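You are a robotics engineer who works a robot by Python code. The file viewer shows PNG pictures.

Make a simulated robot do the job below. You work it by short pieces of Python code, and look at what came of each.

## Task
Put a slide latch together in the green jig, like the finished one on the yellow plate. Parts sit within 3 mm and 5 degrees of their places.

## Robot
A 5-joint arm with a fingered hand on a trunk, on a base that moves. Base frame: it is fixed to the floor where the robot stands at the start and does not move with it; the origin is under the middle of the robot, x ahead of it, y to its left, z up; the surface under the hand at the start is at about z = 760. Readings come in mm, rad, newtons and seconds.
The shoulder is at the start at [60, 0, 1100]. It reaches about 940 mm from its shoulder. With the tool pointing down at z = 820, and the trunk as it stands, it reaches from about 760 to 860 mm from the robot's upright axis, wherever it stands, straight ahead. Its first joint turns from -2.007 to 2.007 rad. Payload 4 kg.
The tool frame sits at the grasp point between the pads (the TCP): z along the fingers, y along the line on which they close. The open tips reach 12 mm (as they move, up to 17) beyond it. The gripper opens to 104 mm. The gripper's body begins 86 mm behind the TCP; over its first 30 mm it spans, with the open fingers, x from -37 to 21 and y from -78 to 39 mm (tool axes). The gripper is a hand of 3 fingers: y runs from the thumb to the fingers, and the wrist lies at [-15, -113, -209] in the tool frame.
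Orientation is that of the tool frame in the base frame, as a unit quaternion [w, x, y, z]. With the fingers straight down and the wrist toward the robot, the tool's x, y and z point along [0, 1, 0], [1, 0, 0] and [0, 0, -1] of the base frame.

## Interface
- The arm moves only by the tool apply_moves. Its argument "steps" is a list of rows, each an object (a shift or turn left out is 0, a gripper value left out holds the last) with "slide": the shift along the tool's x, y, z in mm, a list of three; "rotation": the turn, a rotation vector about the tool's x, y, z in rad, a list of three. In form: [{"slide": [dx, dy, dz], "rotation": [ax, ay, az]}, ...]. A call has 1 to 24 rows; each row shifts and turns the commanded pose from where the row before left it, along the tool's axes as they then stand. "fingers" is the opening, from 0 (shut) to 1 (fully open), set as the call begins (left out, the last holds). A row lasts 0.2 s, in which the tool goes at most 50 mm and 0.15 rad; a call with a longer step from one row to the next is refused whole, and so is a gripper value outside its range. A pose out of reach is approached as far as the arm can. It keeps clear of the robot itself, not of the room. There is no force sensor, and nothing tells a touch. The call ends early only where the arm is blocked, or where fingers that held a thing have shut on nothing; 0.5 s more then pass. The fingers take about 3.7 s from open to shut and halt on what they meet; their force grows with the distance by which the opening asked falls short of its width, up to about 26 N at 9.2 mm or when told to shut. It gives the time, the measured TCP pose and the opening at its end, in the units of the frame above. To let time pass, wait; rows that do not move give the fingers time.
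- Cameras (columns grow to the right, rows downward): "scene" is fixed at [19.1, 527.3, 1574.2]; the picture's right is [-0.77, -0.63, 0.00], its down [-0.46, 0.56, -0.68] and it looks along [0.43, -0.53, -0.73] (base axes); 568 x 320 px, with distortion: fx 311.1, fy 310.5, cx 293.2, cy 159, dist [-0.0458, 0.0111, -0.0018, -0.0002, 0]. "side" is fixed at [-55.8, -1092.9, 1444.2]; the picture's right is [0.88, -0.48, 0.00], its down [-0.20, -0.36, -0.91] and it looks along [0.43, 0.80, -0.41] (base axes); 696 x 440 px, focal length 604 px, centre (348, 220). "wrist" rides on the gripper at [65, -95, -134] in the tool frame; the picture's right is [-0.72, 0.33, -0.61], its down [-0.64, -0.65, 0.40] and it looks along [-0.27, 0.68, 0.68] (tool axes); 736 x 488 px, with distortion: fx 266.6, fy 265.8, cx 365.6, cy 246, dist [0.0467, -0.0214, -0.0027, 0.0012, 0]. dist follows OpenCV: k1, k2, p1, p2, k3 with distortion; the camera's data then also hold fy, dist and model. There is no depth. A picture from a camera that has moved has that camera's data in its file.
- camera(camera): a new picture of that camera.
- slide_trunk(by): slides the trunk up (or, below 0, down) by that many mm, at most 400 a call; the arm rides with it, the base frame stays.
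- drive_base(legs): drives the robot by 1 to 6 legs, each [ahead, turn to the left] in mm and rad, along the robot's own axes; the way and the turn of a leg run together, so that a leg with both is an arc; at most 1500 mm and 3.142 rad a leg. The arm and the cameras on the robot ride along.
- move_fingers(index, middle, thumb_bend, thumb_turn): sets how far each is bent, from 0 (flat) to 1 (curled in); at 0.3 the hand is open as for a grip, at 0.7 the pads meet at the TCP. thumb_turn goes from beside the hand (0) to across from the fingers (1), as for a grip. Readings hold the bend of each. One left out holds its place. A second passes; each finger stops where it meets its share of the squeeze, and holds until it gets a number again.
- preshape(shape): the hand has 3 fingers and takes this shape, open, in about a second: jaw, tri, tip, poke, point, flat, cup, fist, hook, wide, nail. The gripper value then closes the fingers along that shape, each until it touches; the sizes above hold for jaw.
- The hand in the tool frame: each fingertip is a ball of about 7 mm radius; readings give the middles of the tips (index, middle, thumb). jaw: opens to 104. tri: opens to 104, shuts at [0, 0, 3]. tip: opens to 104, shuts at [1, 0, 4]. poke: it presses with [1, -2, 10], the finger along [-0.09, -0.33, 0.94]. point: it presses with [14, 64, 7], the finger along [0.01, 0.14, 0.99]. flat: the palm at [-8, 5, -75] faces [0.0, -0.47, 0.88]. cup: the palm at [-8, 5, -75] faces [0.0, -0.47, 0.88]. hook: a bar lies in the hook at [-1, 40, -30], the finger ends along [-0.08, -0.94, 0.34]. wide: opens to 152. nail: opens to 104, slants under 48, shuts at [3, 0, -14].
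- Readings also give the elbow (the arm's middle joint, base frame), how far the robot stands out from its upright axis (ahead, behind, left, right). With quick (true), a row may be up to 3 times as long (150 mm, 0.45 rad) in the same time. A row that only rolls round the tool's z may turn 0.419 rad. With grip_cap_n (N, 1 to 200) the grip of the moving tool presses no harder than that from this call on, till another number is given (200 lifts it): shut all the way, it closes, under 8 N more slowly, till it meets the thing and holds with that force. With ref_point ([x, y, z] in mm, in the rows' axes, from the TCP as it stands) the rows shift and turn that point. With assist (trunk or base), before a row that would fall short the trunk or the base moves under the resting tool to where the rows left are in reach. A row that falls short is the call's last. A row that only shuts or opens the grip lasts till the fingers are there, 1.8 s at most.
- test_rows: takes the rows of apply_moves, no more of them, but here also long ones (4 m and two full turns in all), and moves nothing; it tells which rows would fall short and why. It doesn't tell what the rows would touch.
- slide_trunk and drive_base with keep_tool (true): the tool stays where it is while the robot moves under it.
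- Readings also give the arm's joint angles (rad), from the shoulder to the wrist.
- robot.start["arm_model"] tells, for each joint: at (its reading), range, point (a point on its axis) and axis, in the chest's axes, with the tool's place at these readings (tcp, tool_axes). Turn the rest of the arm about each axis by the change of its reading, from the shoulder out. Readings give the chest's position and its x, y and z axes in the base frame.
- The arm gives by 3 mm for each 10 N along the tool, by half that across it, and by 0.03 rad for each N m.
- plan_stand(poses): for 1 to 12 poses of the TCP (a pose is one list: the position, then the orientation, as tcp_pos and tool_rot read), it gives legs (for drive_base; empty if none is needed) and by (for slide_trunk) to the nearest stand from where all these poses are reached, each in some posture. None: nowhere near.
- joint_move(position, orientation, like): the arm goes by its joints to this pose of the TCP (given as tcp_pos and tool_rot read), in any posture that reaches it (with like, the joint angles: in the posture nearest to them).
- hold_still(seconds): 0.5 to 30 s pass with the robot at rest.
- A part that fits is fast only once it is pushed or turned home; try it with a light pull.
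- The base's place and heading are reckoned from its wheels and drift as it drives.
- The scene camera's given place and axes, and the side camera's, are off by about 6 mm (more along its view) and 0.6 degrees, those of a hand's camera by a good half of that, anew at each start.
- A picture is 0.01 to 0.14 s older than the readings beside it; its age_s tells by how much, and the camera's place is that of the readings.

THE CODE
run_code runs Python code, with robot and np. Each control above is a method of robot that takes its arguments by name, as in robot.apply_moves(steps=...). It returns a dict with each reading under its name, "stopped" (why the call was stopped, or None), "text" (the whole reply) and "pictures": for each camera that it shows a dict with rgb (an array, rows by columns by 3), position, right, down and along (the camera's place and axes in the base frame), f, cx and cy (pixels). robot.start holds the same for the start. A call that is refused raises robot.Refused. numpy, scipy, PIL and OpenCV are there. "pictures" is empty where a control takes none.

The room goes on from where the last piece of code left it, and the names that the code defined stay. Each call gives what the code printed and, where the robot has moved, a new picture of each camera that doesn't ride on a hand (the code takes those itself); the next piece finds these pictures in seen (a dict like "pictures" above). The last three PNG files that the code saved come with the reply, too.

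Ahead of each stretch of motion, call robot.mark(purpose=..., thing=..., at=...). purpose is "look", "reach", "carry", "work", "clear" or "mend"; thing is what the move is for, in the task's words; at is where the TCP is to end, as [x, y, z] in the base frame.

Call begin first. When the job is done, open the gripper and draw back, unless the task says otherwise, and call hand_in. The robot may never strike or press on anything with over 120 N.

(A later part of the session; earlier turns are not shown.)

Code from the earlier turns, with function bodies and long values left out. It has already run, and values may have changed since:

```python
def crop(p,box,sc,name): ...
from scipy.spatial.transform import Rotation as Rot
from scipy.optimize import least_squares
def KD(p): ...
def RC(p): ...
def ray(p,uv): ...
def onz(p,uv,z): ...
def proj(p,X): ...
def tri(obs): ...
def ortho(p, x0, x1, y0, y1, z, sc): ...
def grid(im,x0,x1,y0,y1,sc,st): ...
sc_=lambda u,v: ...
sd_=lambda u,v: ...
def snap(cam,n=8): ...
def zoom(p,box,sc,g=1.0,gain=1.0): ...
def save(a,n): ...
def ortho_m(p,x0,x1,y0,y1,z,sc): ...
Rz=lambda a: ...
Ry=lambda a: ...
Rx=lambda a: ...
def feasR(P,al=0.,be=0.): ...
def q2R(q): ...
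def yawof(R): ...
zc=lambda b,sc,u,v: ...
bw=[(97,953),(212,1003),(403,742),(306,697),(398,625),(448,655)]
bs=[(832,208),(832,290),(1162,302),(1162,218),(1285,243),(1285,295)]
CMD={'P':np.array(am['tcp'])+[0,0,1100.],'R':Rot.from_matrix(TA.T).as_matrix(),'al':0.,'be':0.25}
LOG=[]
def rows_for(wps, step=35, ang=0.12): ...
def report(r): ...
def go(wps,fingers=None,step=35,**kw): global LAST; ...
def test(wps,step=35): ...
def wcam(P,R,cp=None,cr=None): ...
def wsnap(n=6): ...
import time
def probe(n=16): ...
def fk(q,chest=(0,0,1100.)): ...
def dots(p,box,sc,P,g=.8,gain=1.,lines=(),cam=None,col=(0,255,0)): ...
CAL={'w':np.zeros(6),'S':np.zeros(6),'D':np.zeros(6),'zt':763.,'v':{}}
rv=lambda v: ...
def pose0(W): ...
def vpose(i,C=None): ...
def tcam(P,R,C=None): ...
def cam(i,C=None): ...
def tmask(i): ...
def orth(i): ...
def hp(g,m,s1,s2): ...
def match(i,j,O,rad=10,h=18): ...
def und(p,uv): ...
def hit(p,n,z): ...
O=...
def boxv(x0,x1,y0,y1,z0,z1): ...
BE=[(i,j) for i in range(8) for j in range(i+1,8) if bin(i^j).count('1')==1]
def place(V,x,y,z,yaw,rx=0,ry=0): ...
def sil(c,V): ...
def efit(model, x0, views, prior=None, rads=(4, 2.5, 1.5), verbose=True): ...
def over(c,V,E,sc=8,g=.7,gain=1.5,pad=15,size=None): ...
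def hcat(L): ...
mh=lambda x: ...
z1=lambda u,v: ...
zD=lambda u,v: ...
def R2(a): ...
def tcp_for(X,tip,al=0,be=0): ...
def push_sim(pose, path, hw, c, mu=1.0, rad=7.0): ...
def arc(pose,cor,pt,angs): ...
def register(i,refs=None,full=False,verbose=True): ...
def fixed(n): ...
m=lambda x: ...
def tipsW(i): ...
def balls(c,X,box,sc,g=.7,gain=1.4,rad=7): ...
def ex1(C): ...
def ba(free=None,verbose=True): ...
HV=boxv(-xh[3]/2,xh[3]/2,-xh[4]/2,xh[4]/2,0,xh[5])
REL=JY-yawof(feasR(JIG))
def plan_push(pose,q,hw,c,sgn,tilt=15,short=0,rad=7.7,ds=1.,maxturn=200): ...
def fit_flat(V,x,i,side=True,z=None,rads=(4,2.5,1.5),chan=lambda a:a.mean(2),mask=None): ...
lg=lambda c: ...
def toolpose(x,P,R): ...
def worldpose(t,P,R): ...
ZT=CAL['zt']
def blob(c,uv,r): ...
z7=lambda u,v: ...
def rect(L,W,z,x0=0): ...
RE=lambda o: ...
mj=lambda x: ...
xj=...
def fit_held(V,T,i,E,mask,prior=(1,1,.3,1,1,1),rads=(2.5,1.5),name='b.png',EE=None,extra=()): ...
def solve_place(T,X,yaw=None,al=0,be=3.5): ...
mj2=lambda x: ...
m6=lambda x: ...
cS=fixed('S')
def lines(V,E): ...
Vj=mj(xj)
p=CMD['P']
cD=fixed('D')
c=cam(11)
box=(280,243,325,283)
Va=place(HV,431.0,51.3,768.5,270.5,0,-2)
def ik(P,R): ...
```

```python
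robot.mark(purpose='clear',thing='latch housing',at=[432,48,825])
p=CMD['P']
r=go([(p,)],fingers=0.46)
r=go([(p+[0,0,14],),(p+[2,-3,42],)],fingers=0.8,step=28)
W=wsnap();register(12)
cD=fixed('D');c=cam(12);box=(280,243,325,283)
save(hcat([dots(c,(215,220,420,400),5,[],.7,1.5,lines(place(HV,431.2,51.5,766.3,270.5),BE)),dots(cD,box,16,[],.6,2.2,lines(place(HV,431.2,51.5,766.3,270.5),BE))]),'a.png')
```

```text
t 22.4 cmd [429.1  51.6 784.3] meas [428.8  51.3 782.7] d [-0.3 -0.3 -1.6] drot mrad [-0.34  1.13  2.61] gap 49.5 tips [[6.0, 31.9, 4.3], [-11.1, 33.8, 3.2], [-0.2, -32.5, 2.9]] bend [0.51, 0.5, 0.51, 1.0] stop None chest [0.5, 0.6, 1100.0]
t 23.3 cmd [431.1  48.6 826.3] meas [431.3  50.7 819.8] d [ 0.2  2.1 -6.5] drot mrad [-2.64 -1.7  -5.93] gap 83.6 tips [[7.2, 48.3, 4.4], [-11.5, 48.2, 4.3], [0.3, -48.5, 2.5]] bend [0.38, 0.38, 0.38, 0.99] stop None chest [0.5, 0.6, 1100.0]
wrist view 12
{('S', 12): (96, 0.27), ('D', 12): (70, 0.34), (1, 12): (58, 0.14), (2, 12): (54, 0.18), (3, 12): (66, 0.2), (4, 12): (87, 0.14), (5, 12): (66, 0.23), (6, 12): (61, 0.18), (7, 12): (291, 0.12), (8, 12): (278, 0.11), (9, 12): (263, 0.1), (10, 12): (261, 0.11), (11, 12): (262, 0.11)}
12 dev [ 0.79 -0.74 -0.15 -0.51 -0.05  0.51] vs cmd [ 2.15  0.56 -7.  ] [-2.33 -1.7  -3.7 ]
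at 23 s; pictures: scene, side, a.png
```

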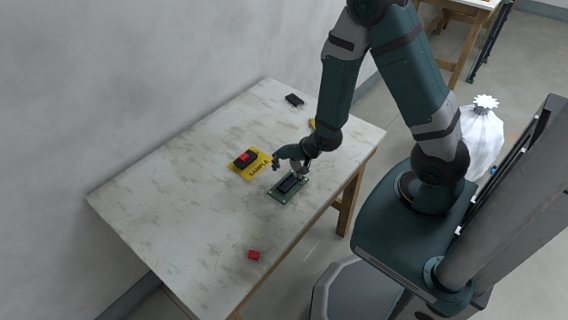

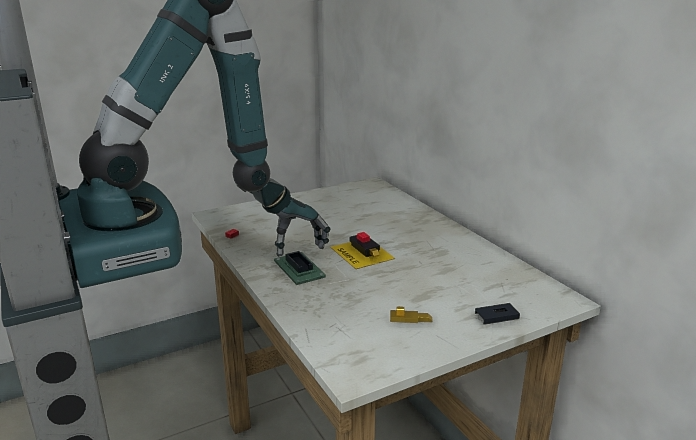

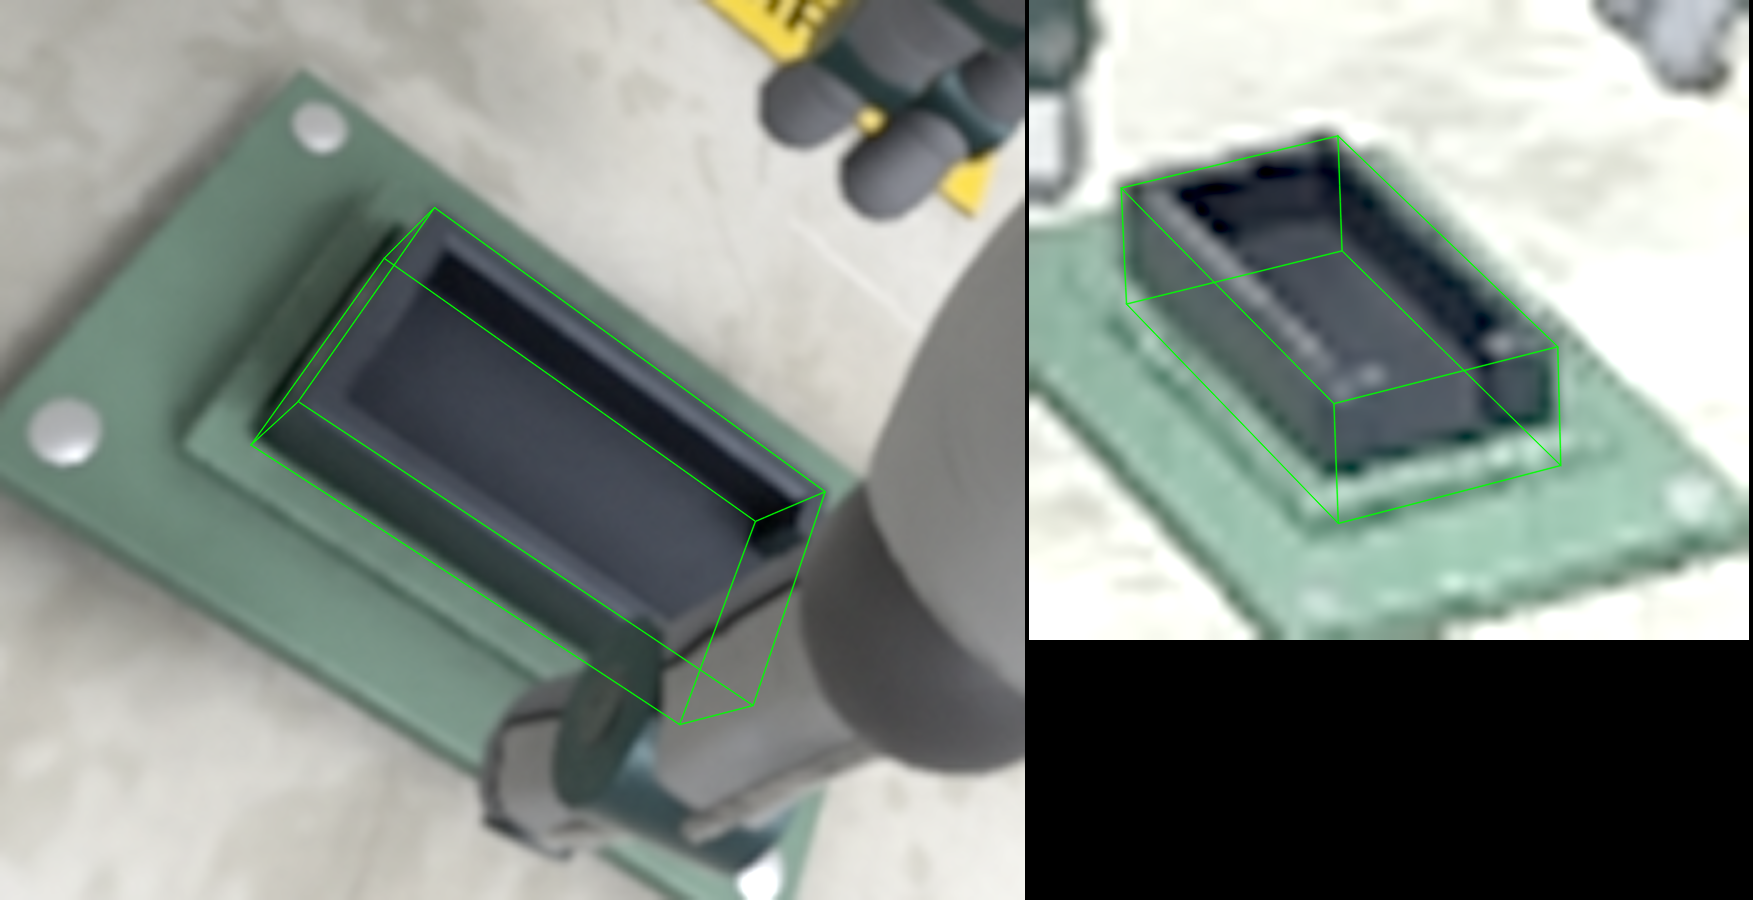

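```python
print(LAST['text']);print(ik(CMD['P'],CMD['R']))
P,R,e=probe(12);print(P,P-CMD['P'],Rot.from_matrix(CMD['R'].T@R).as_rotvec()*1000,e)
```

```text
t: 23.3
tcp_pos: [431.3, 50.7, 819.8]
tool_rot: [-0.02, 0.705, 0.709, 0.022]
finger_gap: 83.6
shape: jaw
bend: [0.38, 0.38, 0.38, 0.99]
fingertips: [[7.2, 48.3, 4.4], [-11.5, 48.2, 4.3], [0.3, -48.5, 2.5]]
joint angles: [-0.082, 0.51, 0.0, 2.564, 0.0, -0.581, 0.099]
elbow: [258.0, 17.0, 1377.6]
out of reach, approached as far as the arm can: row 3 (row 3: joint 3 at its end (1 is at the shoulder); short by 7.0 mm and 0.0 rad)
joints allow a turn about the tool's z of: [0.0, 0.0]
trunk travel left (down, up): [-613.0, 377.0]
robot x, y, heading: [3.1, -2.4, -0.003]
stands out: [506.0, 286.0, 326.0, 326.0]
chest position: [0.5, 0.6, 1100.0]
chest axes: [[1.0, 0.0, 0.0001], [0.0, 1.0, -0.0001], [-0.0001, 0.0001, 1.0]]
[-0.08  0.48  2.57 -0.56  0.1 ]
[432.07  49.44 819.12] [ 0.97  0.84 -7.18] [ 3.5  -0.72 -1.74] 0.41278687183659424
at 23 s; pictures: scene, side
```

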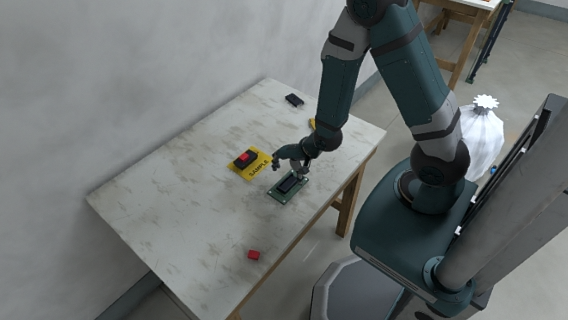

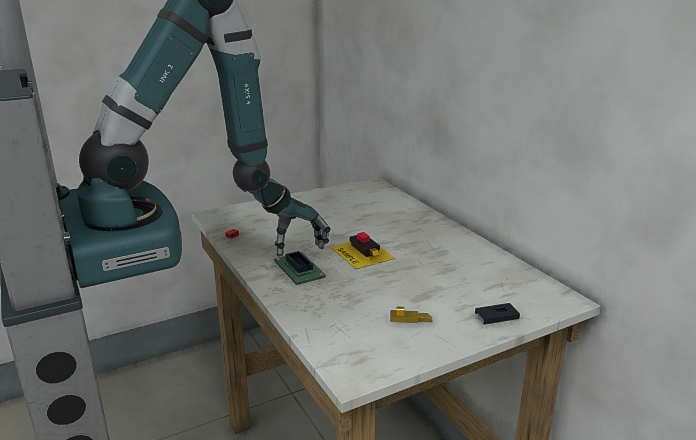

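```python
CMD.update(P=P,R=R)
c=cam(12)
m4=lambda x:place(HV,x[0],x[1],x[2],x[3])
xH=efit(m4,[431.2,51.5,766.3,270.5],[(c,c['f32'],[(1,3),(3,7,0,.95),(1,5,0,.7)],None),(cD,cD['f32'],[(1,3),(3,7),(6,7,.4,1),(0,1,.4,1)],None)],prior=[2,2,1,2],rads=(2,1.5))
save(grid(np.clip((ortho(c,400,465,0,100,xH[2]+19.3,12)*2.5/255).clip(0,1)**.8*255,0,255).astype(np.uint8),400,465,0,100,12,5),'c.png')
# bolt model: origin at body centre
def boltV(g):
    L,Wd,H,nl,nw,bv,sx,sl,sw,sh=g
    return np.r_[boxv(-L/2,L/2,-Wd/2,Wd/2,0,H),boxv(L/2,L/2+nl-bv,-nw/2,nw/2,0,H),boxv(sx-sl/2,sx+sl/2,-sw/2,sw/2,H,sh),[[L/2+nl,-nw/2,0],[L/2+nl,-nw/2,4],[L/2+nl,nw/2,0],[L/2+nl,nw/2,4]]]
BOLTE=BE+[(a+8,b+8) for a,b in BE]+[(a+16,b+16) for a,b in BE]+[(12,24),(13,25),(14,26),(15,27),(24,25),(26,27),(24,26),(25,27)]
mb=lambda x:place(boltV(x[3:]),x[0],x[1],ZT,x[2])
c0,cD0,c7=cam(0),cam('D'),cam(7)
X=[tri([(c0,zc((70,210),4,*a)),(cD0,zc((381,293),12,b[0]-720,b[1]))])[0] for a,b in zip(bw,bs)];print(np.array(X))
ce=np.mean(X[:4],0)
xb0=[ce[0],ce[1],-31.6,55.5,25.7,12,29,15.5,9,-8,15.5,9.5,27]
yel=lambda a:(a[...,0]+a[...,1])/2-a[...,2]
xb=efit(mb,xb0,[(c0,c0['f32'],[(1,3),(1,5),(2,6),(9,13),(10,14),(25,27),(13,15),(17,19),(19,23),(21,23),(17,21)],None),(cD0,cD0['f32'],[(0,4),(3,7),(1,3),(0,1),(11,15),(8,12),(12,24),(15,27),(19,23),(17,19),(21,23),(16,17),(20,21)],None)],prior=[3,3,3,2,2,2,2,2,2,2,2,2,2],rads=(2.5,1.5,1.2))
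save(hcat([over(k,mb(xb),BOLTE,size=600,g=.9,gain=1.1,pad=6) for k in(c0,cD0,c7)]),'a.png')
save(hcat([zoom(c0,(105,405,150,450),14,1,1.1),zoom(cam(12),(500,340,600,420),9,1,1.1)]),'b.png')
```

```text
fit [429.22  52.1  770.07 270.72] sd [0.11 0.09 0.2  0.07] n 150 rms px 0.24
[[ 515.15 -213.14  771.6 ]
 [ 501.26 -235.02  772.18]
 [ 548.53 -263.87  771.84]
 [ 562.38 -242.61  771.97]
 [ 576.8  -258.95  771.93]
 [ 568.17 -271.11  771.33]]
fit [ 531.57 -238.63  -32.62   55.69   26.38   12.13   29.13   15.6     8.71   -7.99   13.74   10.13   21.37] sd [0.55 0.35 0.06 1.3  0.06 0.16 1.3  0.12 0.13 0.65 0.11 0.11 0.35] n 298 rms px 0.15
at 23 s; pictures: c.png, a.png, b.png
```

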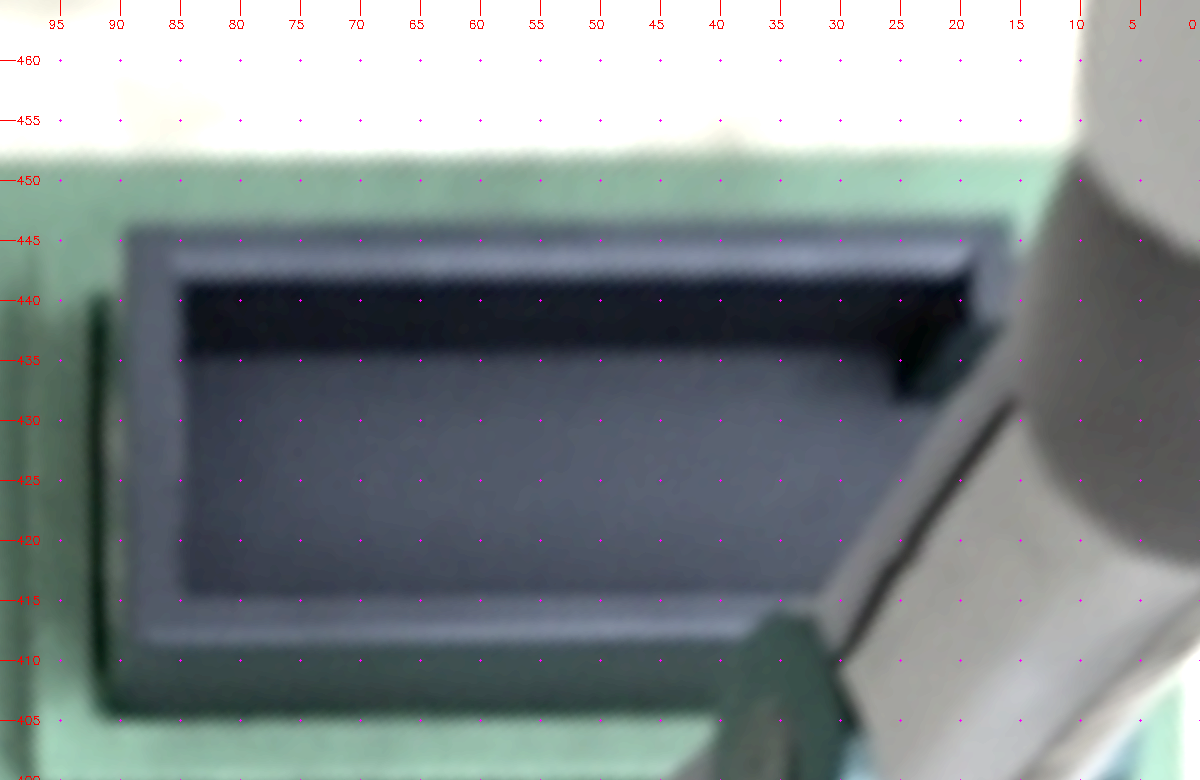

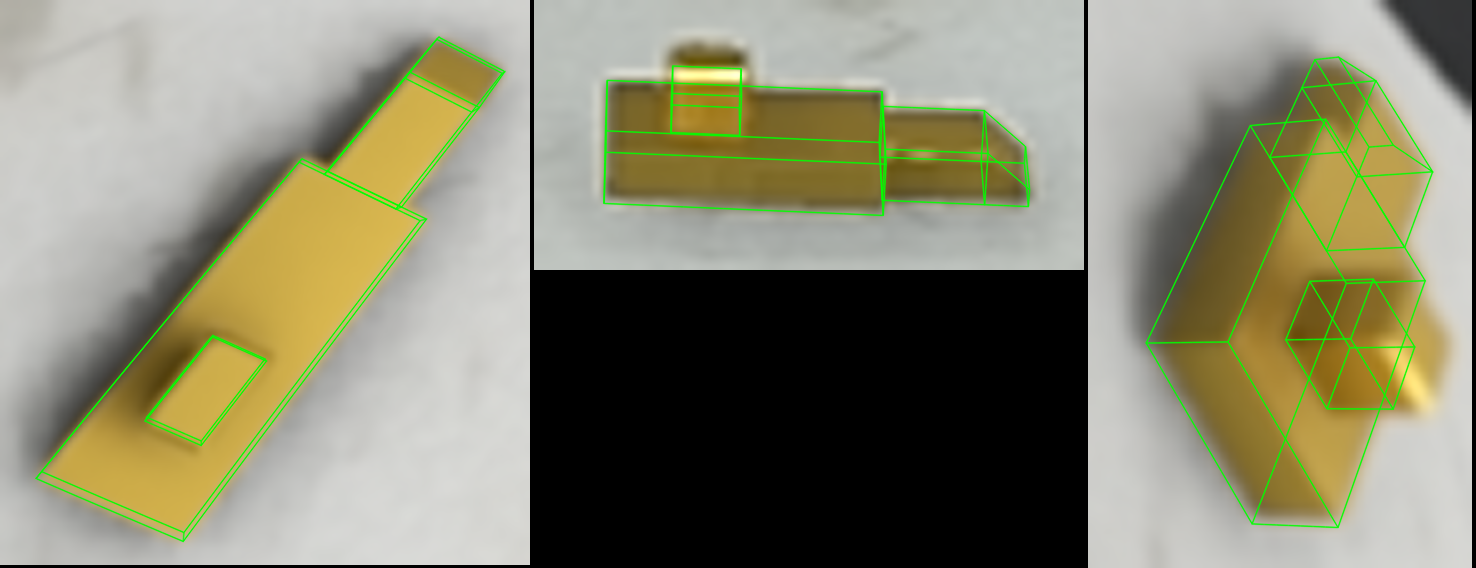

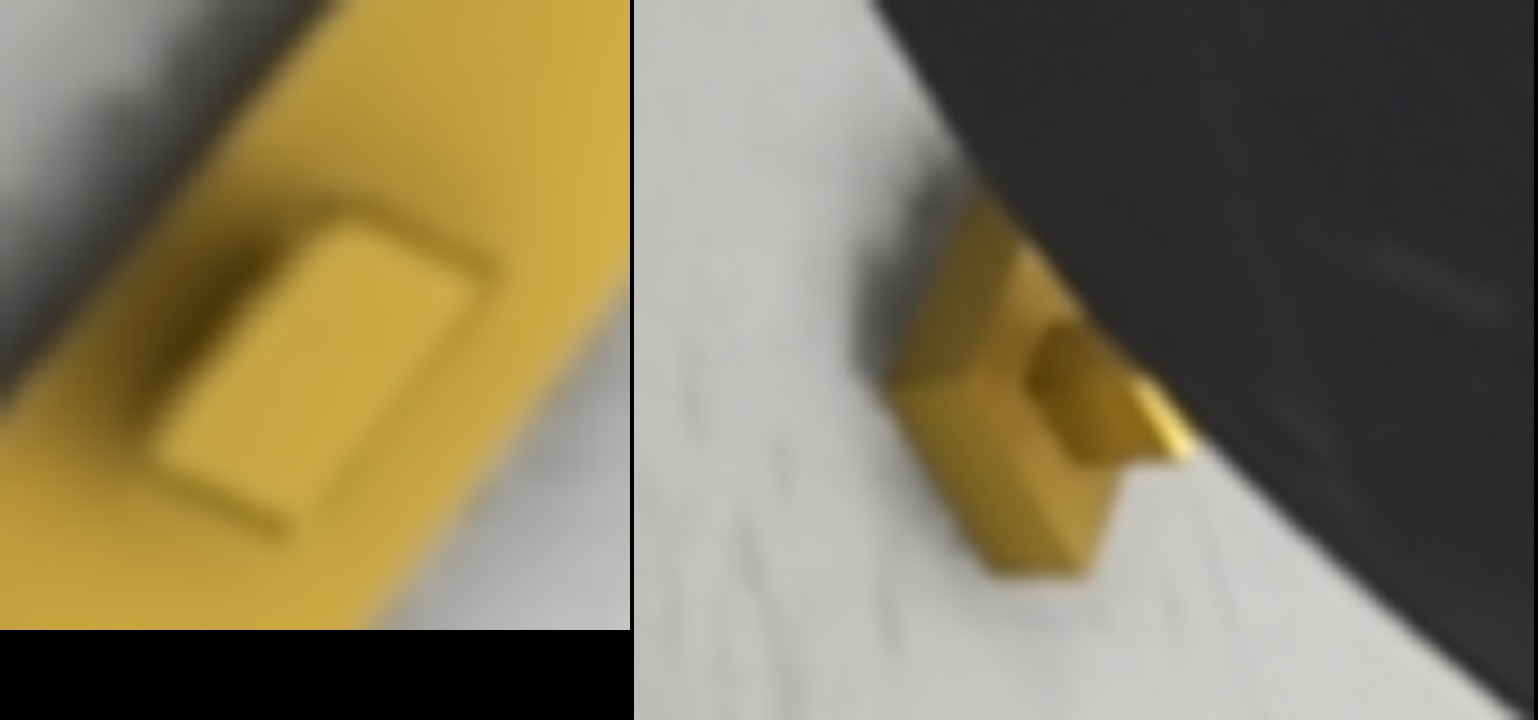

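```python
robot.mark(purpose='reach',thing='latch bolt',at=[548,-212,775])
r=robot.slide_trunk(by=60);LAST=r;print(r['text'])
P,R,e=probe(16);print(P,P-CMD['P'],Rot.from_matrix(CMD['R'].T@R).as_rotvec()*1000,e);CMD.update(P=P,R=R)
def go(wps,fingers=None,step=35,**kw):
    global LAST
    rows,end=rows_for(wps,step)
    if fingers is not None: kw['fingers']=fingers
    r=robot.apply_moves(steps=rows,**kw); CMD.update(end); LAST=r
    if r['stopped'] or 'short by' in r['text'] or 'back' in r['text']:
        print('!!',r['text']);P,R,e=probe(16);print('probe',P-CMD['P']);CMD.update(P=P,R=R)
    LOG.append((dict(CMD),{k:v for k,v in r.items() if k!='pictures'})); report(r); return r
r=go([([468,-35,860],0,3.5)],step=32)
W=wsnap();save(zoom(W,(0,0,736,488),2,.8),'a.png');register(13,refs=['S','D',0,1,2,7,8,12])
```

```text
t: 24.6
tcp_pos: [432.8, 49.0, 878.0]
tool_rot: [-0.02, 0.705, 0.709, 0.022]
finger_gap: 83.6
shape: jaw
bend: [0.38, 0.38, 0.38, 0.99]
fingertips: [[7.2, 48.3, 4.4], [-11.5, 48.2, 4.3], [0.3, -48.5, 2.5]]
joint angles: [-0.082, 0.511, 0.0, 2.562, 0.0, -0.581, 0.098]
elbow: [256.7, 15.9, 1436.2]
trunk travel left (down, up): [-673.0, 317.0]
robot x, y, heading: [3.1, -2.4, -0.003]
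stands out: [506.0, 286.0, 326.0, 326.0]
chest position: [-0.8, 1.3, 1158.7]
chest axes: [[1.0, 0.0, 0.0001], [0.0, 1.0, -0.0002], [-0.0001, 0.0002, 1.0]]
[432.37  49.2  878.77] [ 0.3  -0.23 59.64] [-0.09  0.02  0.  ] 0.367060476117543
t 25.8 cmd [468. -35. 860.] meas [469.1 -32.5 858.1] d [ 1.1  2.5 -1.9] drot mrad [ 1.01  1.39 -1.93] gap 83.6 tips [[7.2, 48.3, 4.4], [-11.5, 48.2, 4.3], [0.3, -48.5, 2.5]] bend [0.38, 0.38, 0.38, 0.99] stop None chest [-0.6, 1.2, 1158.7]
wrist view 13
{('S', 13): (60, 0.26), ('D', 13): (45, 0.34), (0, 13): (19, 0.24), (1, 13): (104, 0.13), (2, 13): (49, 0.17), (7, 13): (149, 0.12), (8, 13): (148, 0.15), (12, 13): (153, 0.14)}
13 dev [ 0.07 -0.4   0.6   0.76 -0.29  0.37] vs cmd [ 0.83  1.91 -1.05] [ 1.46  1.47 -1.04]
at 26 s; pictures: scene, side, a.png
```

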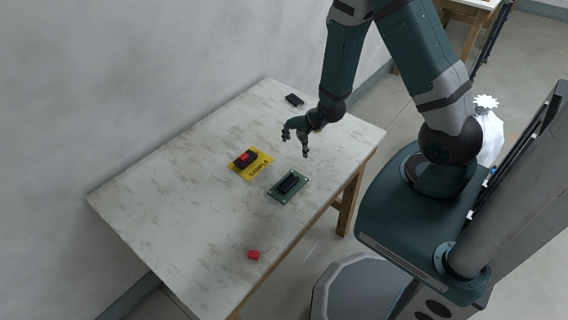

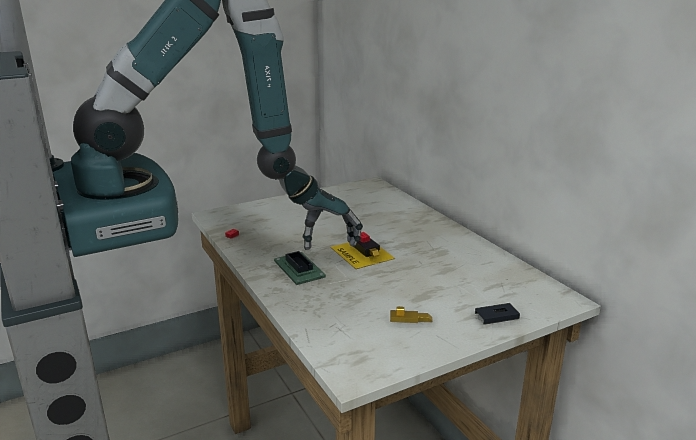

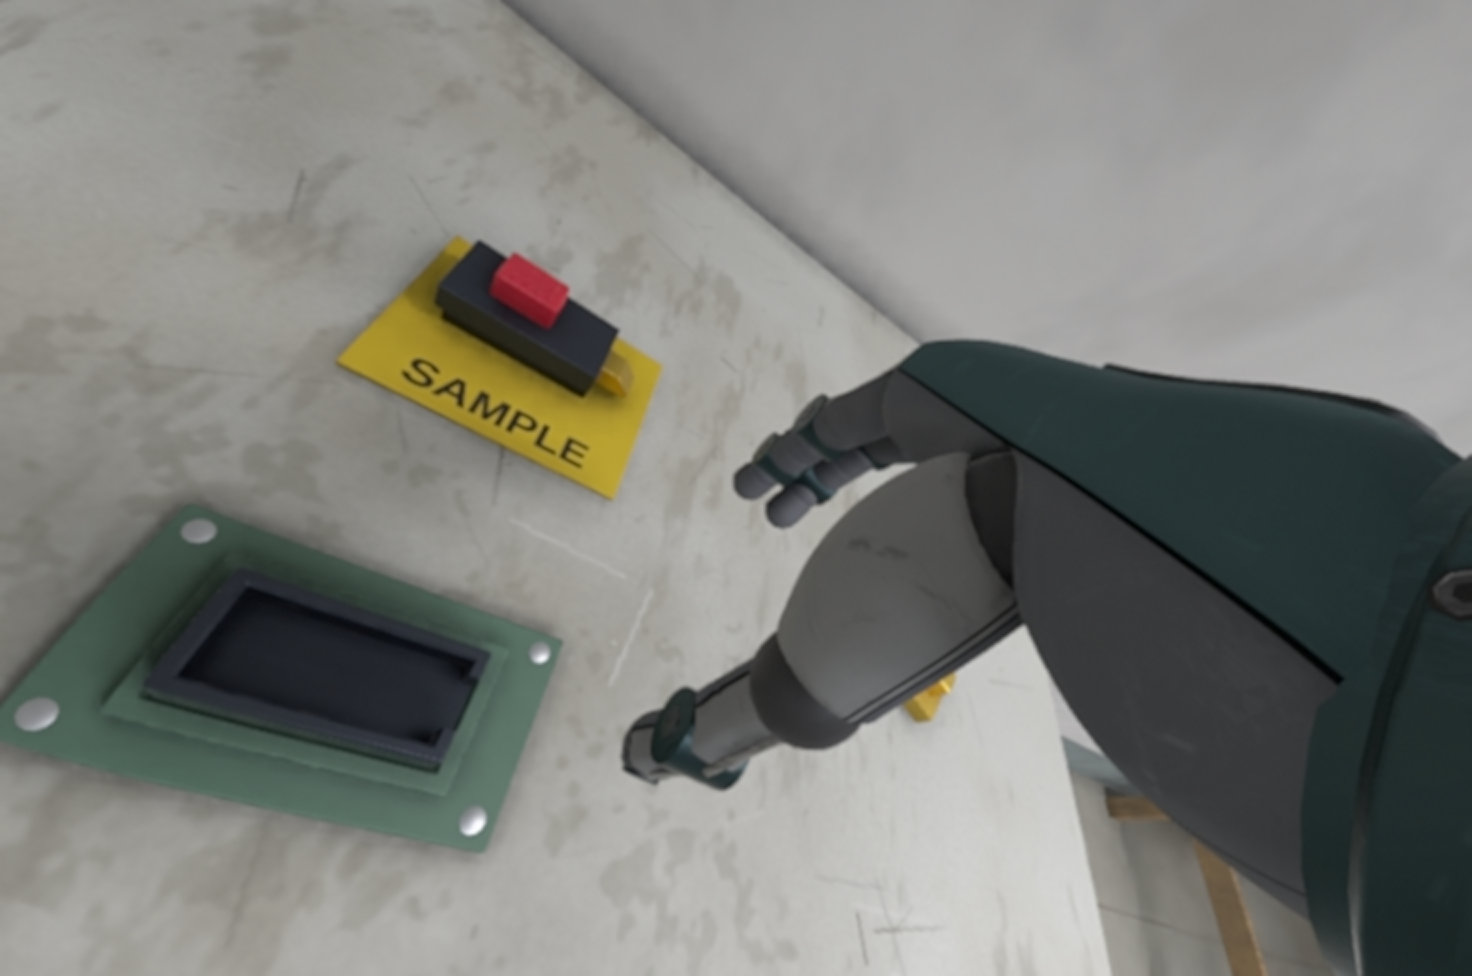

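```python
t=time.time();ba();print(time.time()-t);ZT=CAL['zt']
for k in list(O):O[k]=orth(k)
c12,c13,c1,c7,cD0=cam(12),cam(13),cam(1),cam(7),cam('D')
m7=lambda x:place(boxv(-x[6]/2,x[6]/2,-x[7]/2,x[7]/2,-19.3,0),*x[:6])
xH=efit(m7,[431,51.5,786.3,270.5,0,0,75,35],[(c12,c12['f32'],[(1,3),(3,7,0,.95),(1,5,0,.7)],None),(c13,c13['f32'],[(1,3),(3,7),(1,5),(5,7,0,.25),(5,7,.75,1)],None)],prior=[2,2,2,2,1,1,1,1],rads=(2,1.5))
save(np.vstack([grid(np.clip((ortho(c13,405,457,0,100,xH[2],12)*3/255).clip(0,1)**.8*255,0,255).astype(np.uint8),405,457,0,100,12,5)]),'c.png')
# sample: cover box, knob box, nose
def ms(x):
    return place(np.r_[boxv(-x[3]/2,x[3]/2,-x[4]/2,x[4]/2,x[5]-x[6],x[5]),boxv(x[7]-x[8]/2,x[7]+x[8]/2,-x[9]/2,x[9]/2,x[10]-x[11],x[10])],x[0],x[1],0,x[2])
xs0=[612,61.5,270.5,77,41,787.5,12,-8,28,22,800.5,12]
V=ms(xs0)
vs=[]
for c in(c1,c7,c13,cD0):
    vs.append((c,c['f32'],[(a+8,b+8) for a,b in sil(c,V[8:])]+({id(c1):[(3,7,.3,1),(5,7),(1,5,.5,1)],id(c7):[(1,3),(3,7,0,.2)],id(c13):[(1,3),(3,7,0,.2),(3,7,.7,1),(5,7),(0,1)],id(cD0):[(3,7,.6,1),(0,1),(6,7)]}[id(c)]),None))
xs=efit(ms,xs0,vs,prior=[3]*12,rads=(3,2,1.5))
E2=BE+[(a+8,b+8) for a,b in BE]
save(hcat([over(k,ms(xs),E2,size=700,pad=12,gain=2) for k in(c13,cD0)]),'a.png')
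save(zoom(c13,(205,110,330,210),10,.6,2),'b.png')
for n,a,b in[('nose',(1512,548),(582,985)),('nose',(1445,657),(495,1010)),('bevel',(1448,517),(555,925)),('bevel',(1380,633),(468,948))]:
    X,e=tri([(c1,z1(*a)),(cD0,zD(*b))]);print(n,R2(-xs[2])@(X[:2]-xs[:2]),X[2],e)
```

```text
{('S', 13): (60, 0.29), ('D', 13): (45, 0.31), (0, 13): (19, 0.19), (1, 13): (104, 0.13), (2, 13): (49, 0.16), (7, 13): (149, 0.12), (8, 13): (148, 0.15), (12, 13): (153, 0.13)}
w [-2.66  3.9   7.58  3.21  3.99 -4.8 ] [0.39 0.47 0.49 0.79 0.69 0.86] 
S [ 3.47 -4.17 -4.82  9.81 -1.19 -5.44] D [-2.93  1.25 -1.51  0.32 -1.1   1.82] zt 759.9635890077185 0.5202128544749969 tips [array([-0.48,  1.37]), array([-0.11, -0.1 ]), array([ 1.89, -5.7 ])]
9 dev [ 0.38  0.12  0.37 -0.51  0.56 -0.09] vs cmd [ 1.41 -0.14  2.93] [-3.13 -1.2  -0.07]
10 dev [ 0.33 -0.03  0.21  0.22  0.24 -0.62] vs cmd [ 2.09 -0.88  2.45] [-3.82 -0.23  2.62]
11 dev [ 0.58  0.01 -0.09  1.12 -0.12  0.23] vs cmd [ 2.46 -0.88  2.28] [-7.68 -0.01  2.84]
12 dev [ 0.68 -0.65 -0.16 -0.75 -0.18  0.62] vs cmd [ 2.04  0.66 -7.01] [-2.57 -1.83 -3.59]
13 dev [-0.05 -0.25  0.55  0.57 -0.44  0.43] vs cmd [ 0.71  2.06 -1.11] [ 1.26  1.33 -0.98]
1.8584210872650146
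fit [430.5   51.7  786.89 271.06   0.51   0.85  75.46  35.44] sd [0.04 0.04 0.09 0.06 0.25 0.18 0.07 0.06] n 374 rms px 0.16
fit [612.33  63.07 270.43  78.43  42.06 785.92  12.    -6.39  29.66  22.15 799.9   11.47] sd [0.02 0.03 0.05 0.05 0.04 0.08 3.   0.04 0.07 0.05 0.07 0.1 ] n 532 rms px 0.18
nose [57.83  7.49] 773.4415644555622 [0.1, 0.1]
nose [59.05 -8.28] 773.7332686861731 [0.2, 0.2]
bevel [48.74  7.98] 779.3130222677532 [0.1, 0.1]
bevel [50.78 -8.26] 780.3607220576915 [0.2, 0.2]
at 26 s; pictures: c.png, a.png, b.png
```

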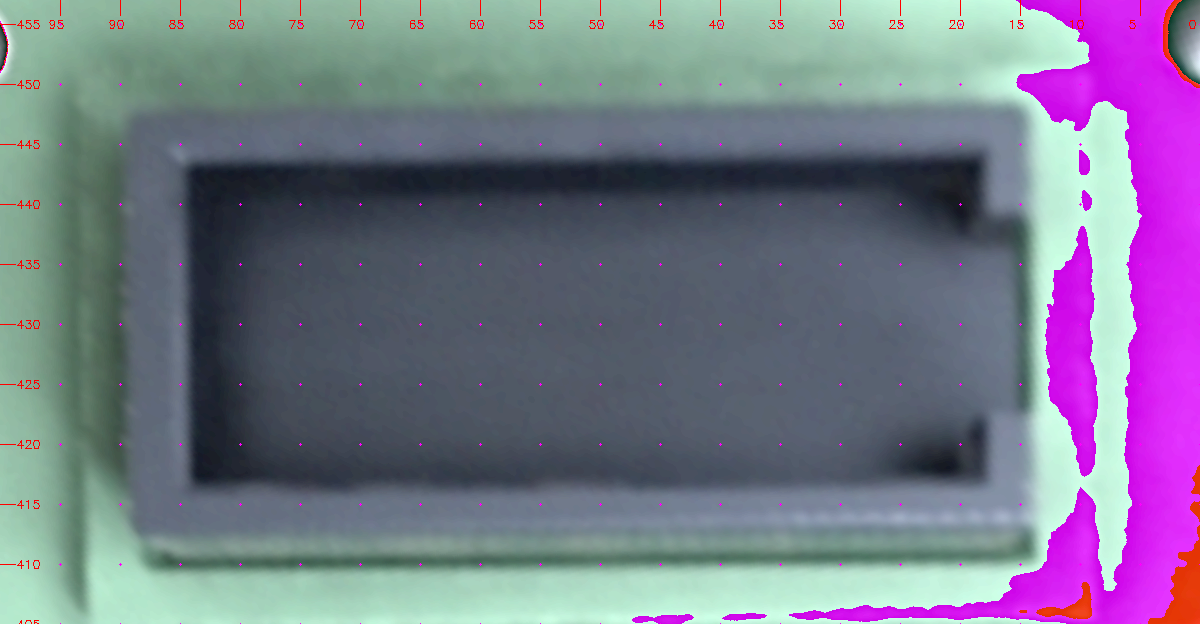

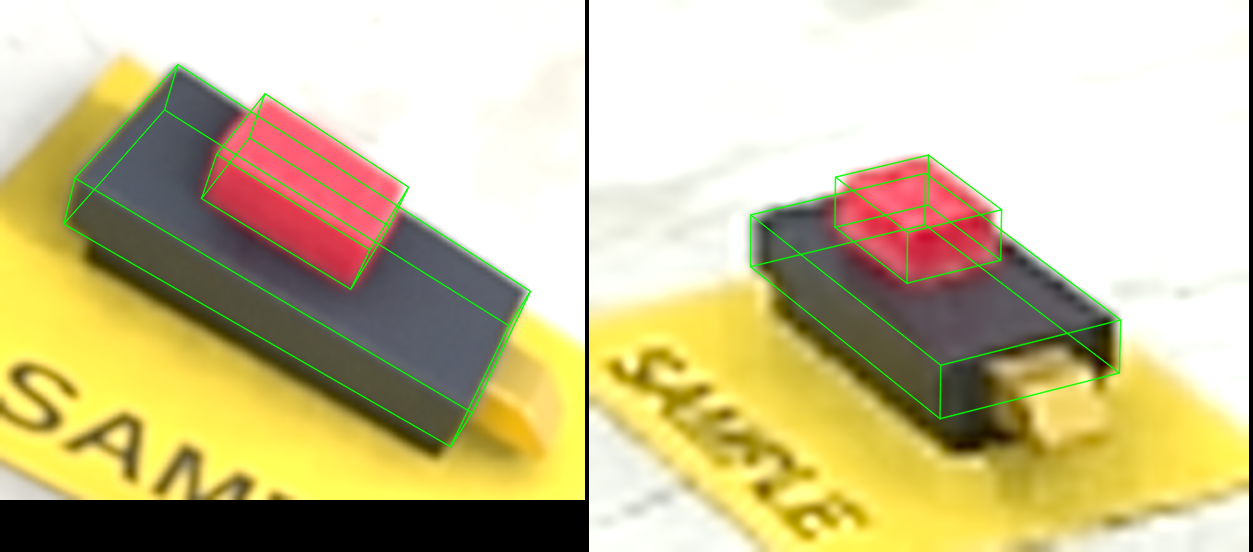

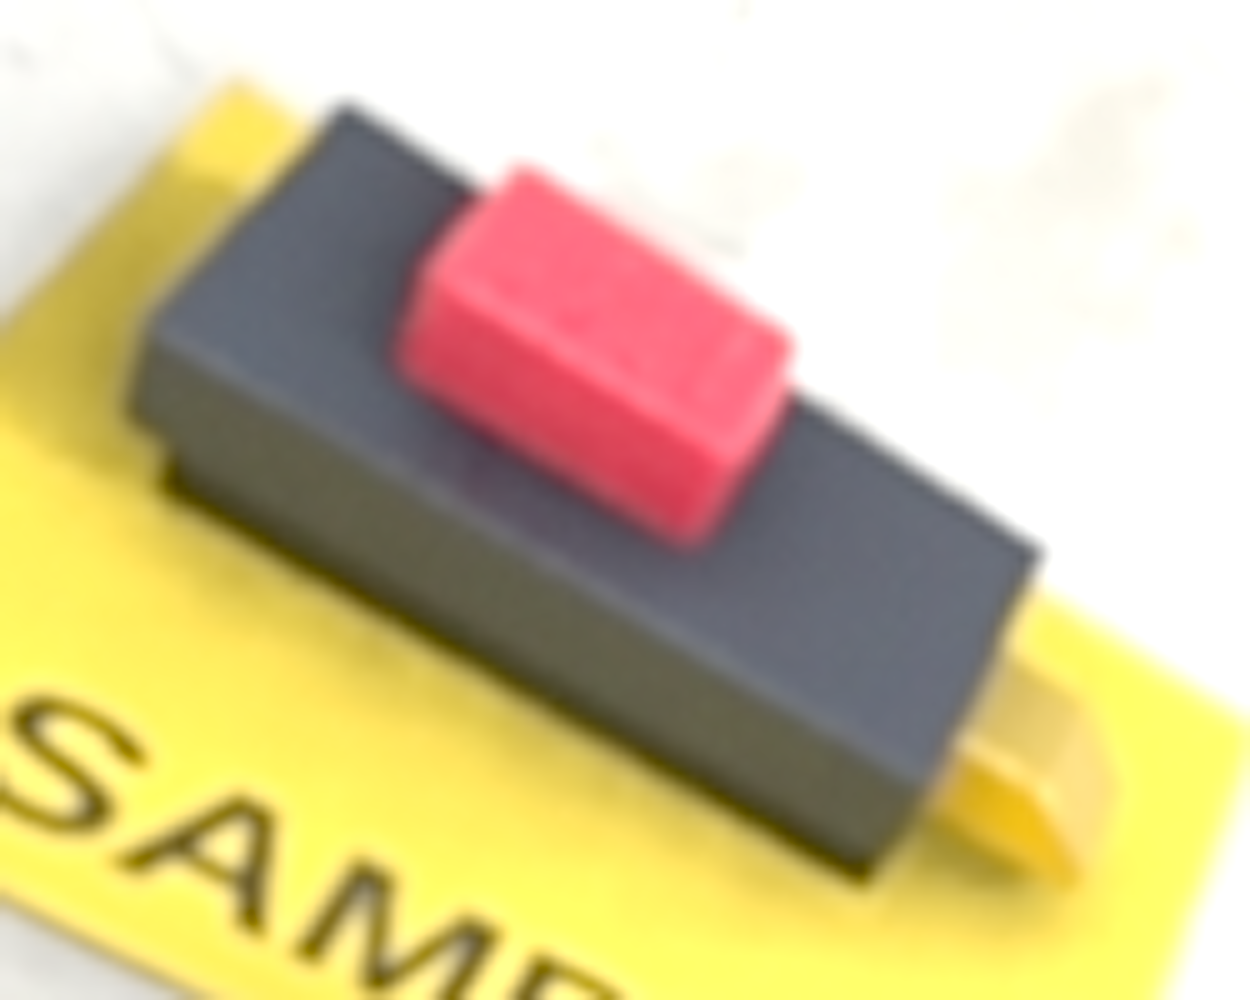

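```python
def sim2(pose,tcps,rects,com,c,tips,be=3.5,mu=1.,rad=7.5,sub=.25):
    # tcps: list of TCP xy; rects in part frame (x0,x1,hw); com offset on x
    a=pose[2];p=np.array(pose[:2],float)+R2(a)@[com,0];tw=[np.array([(np.r_[t[:2],0]+feasR(np.r_[t[:2],0],0,be)@k)[:2] for k in tips]) for t in tcps];con=[]
    for s0,s1 in zip(tw[:-1],tw[1:]):
        n=max(1,int(np.linalg.norm(s1[0]-s0[0])/sub));dq=(s1-s0)/n
        for i in range(1,n+1):
            con=[]
            for j,q in enumerate(s0+dq*i):
                for x0,x1,hw in rects:
                    l=R2(-a)@(q-p);cp=np.clip(l,[x0-com,-hw],[x1-com,hw]);d=np.linalg.norm(cp-l)
                    if d>=rad:continue
                    nn=(cp-l)/d;tt=np.array([-nn[1],nn[0]]);k=np.array([-cp[1],cp[0]]);M=np.eye(2)+np.outer(k,k)/c**2
                    F=np.linalg.solve(M,nn*(rad-d)+tt*(tt@R2(-a)@dq[j]))
                    if abs(F@tt)>mu*(F@nn):F=nn+np.sign(F@tt)*mu*tt;F*=(rad-d)/(nn@M@F)
                    p+=R2(a)@F;a+=np.degrees(k@F/c**2);con.append((j,(cp+[com,0]).round(1)))
    return np.r_[p-R2(a)@[com,0],a],con
def todo(pose): return (yawof(feasR([*pose[:2],0]))+REL-pose[2]+180)%360-180
REL=270.85-yawof(feasR([430.5,51.7,0]));print(REL)
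xb0=xb.copy();xb0[-1]=27.3;xb0[-2]=8.5;c0=cam(0)
xb=efit(mb,xb0,[(c0,c0['f32'],[(1,3),(1,5),(2,6),(9,13),(10,14),(25,27),(13,15),(17,19),(19,23),(21,23),(5,7,0,.2),(5,7,.8,1)],None),(cD0,cD0['f32'],[(0,4),(3,7),(1,3),(0,1),(11,15),(8,12),(12,24),(15,27),(19,23),(17,19),(21,23),(16,17),(20,21),(4,5)],None),(c7,c7['f32'],[(17,21),(16,17,.3,1),(0,1),(0,2),(1,5,0,.2)],None)],prior=[3,3,3,2,2,2,2,2,2,2,2,2,2],rads=(1.,1.))
save(hcat([over(k,mb(xb),BOLTE,size=600,g=.9,gain=1.1,pad=6) for k in(c0,cD0,c7)]),'a.png')
BR=[(-28,28,13),(28,52,8)];tips=np.array(LAST['fingertips'])
for cor in(-15,-25,-35):
  for tot in(70,):
    st=xb[:2]+R2(xb[2])@[43,8+7.5+5]
    path=[st]+arc(xb[:3],[cor,-4],[43,15.5],np.linspace(0,-tot,10))
    tc=[tcp_for([*q,ZT+10],tips[1],0,3.5) for q in path]
    for c_ in(25,32,38):
        pe,con=sim2(xb[:3],tc,BR,8,c_,tips);print(cor,tot,c_,pe,con,round(todo(pe),1))
```

```text
265.21309894108794
fit [ 531.57 -238.48  -32.63   56.02   26.32   12.2    28.63   15.58    8.71   -8.03   13.58   10.52   26.38] sd [0.05 0.04 0.07 0.11 0.06 0.13 0.14 0.12 0.13 0.08 0.1  0.16 0.17] n 333 rms px 0.18
-15 70 25 [ 522.33 -256.24 -113.03] [(0, array([17.1, 13. ]))] -12.4
-15 70 32 [ 513.08 -257.66  -98.67] [(1, array([28., 13.])), (1, array([35.1,  8. ]))] -27.4
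-15 70 38 [ 506.29 -259.41  -87.85] [(1, array([35.9,  8. ]))] -38.8
-25 70 25 [ 515.98 -260.07 -124.21] [(0, array([15.7, 13. ]))] -1.9
-25 70 32 [ 508.44 -260.93 -107.78] [(1, array([28., 13.])), (1, array([35.1,  8. ]))] -18.9
-25 70 38 [ 500.92 -262.45  -96.24] [(1, array([28., 13.])), (1, array([35.1,  8. ]))] -31.0
-35 70 25 [ 511.27 -262.83 -135.55] [(0, array([16.7, 13. ]))] 8.9
-35 70 32 [ 502.93 -264.88 -116.38] [(0, array([16.9, 13. ]))] -11.0
-35 70 38 [ 495.4  -265.6  -104.09] [(1, array([28., 13.])), (1, array([35.1,  8. ]))] -23.8
at 26 s; pictures: a.png
```

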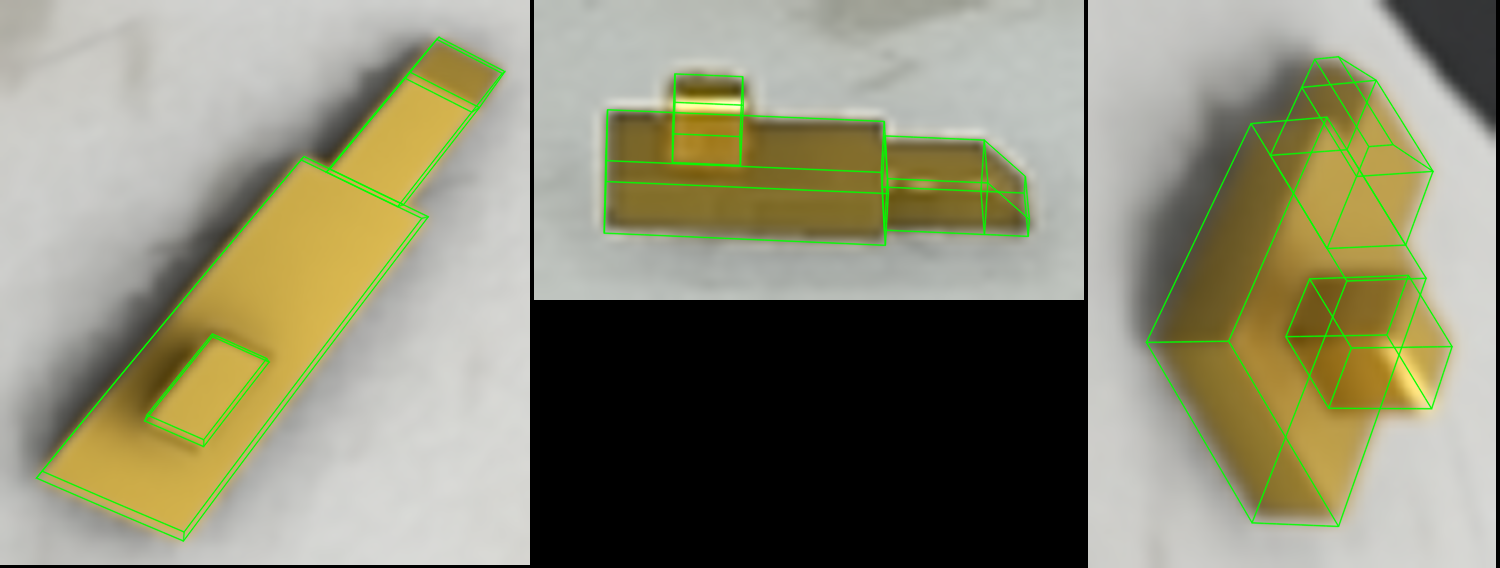

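```python
st=xb[:2]+R2(xb[2])@[46,8+7.5+6]
path=[st]+arc(xb[:3],[-25,-4],[46,15.5],np.linspace(0,-66,9))
tc=[tcp_for([*q,ZT+10.3],tips[1],0,3.5) for q in path];print(tc[0],tc[-1])
robot.mark(purpose='reach',thing='latch bolt',at=tc[0].round().tolist())
r=go([(tc[0]+[-12,28,58],0,3.5,42),(tc[0]+[0,2,28],0,3.5,45),(tc[0]+[0,0,8],0,3.5,25),(tc[0],)])
robot.mark(purpose='work',thing='latch bolt (turn it on the table to the heading of the housing)',at=tc[-1].round().tolist())
r=go([(t,) for t in tc[1:]],step=14)
W=wsnap();register(14,refs=['S','D',0,1,7,13])
save(zoom(W,(0,0,736,488),2,.8),'b.png')
for c_ in(25,32,38):
    pe,con=sim2(xb[:3],tc,BR,8,c_,tips);print(c_,pe,con,round(todo(pe),1))
save(grid(ortho(cam(14),450,570,-330,-200,ZT+12.2,8),450,570,-330,-200,8,10),'a.png')
```

```text
[ 545.85 -211.28  775.26] [ 486.18 -262.76  775.26]
t 27.6 cmd [ 545.85 -211.28  775.26] meas [ 546.8 -210.9  773.5] d [ 0.95  0.38 -1.76] drot mrad [3.49 0.99 1.1 ] gap 83.6 tips [[7.2, 48.3, 4.4], [-11.5, 48.2, 4.3], [0.3, -48.5, 2.5]] bend [0.38, 0.38, 0.38, 0.99] stop None chest [-0.5, 0.9, 1158.7]
t 29.9 cmd [ 486.18 -262.76  775.26] meas [ 487.3 -262.3  775.4] d [1.12 0.46 0.14] drot mrad [ 1.71 -0.28  0.02] gap 83.7 tips [[7.2, 48.3, 4.4], [-11.1, 48.6, 4.5], [0.3, -48.5, 2.5]] bend [0.38, 0.38, 0.38, 0.99] stop None chest [-0.6, 1.1, 1158.7]
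wrist view 14
{('S', 14): (25, 0.47), ('D', 14): (24, 0.25), (0, 14): (76, 0.08), (1, 14): (7, 0.15), (7, 14): (7, 0.17)}
14 dev [ 0.45  1.14  0.27 -0.88  0.86 -0.61] vs cmd [ 0.92  1.77 -0.01] [-0.12  0.26 -1.03]
25 [ 521.59 -259.18 -121.43] [(0, array([20.2, 13. ]))] -4.3
32 [ 513.22 -262.23 -107.67] [(1, array([36.4,  8. ]))] -18.8
38 [ 505.59 -262.3   -96.11] [(1, array([37.9,  8. ]))] -30.8
at 30 s; pictures: scene, side, b.png, a.png
```

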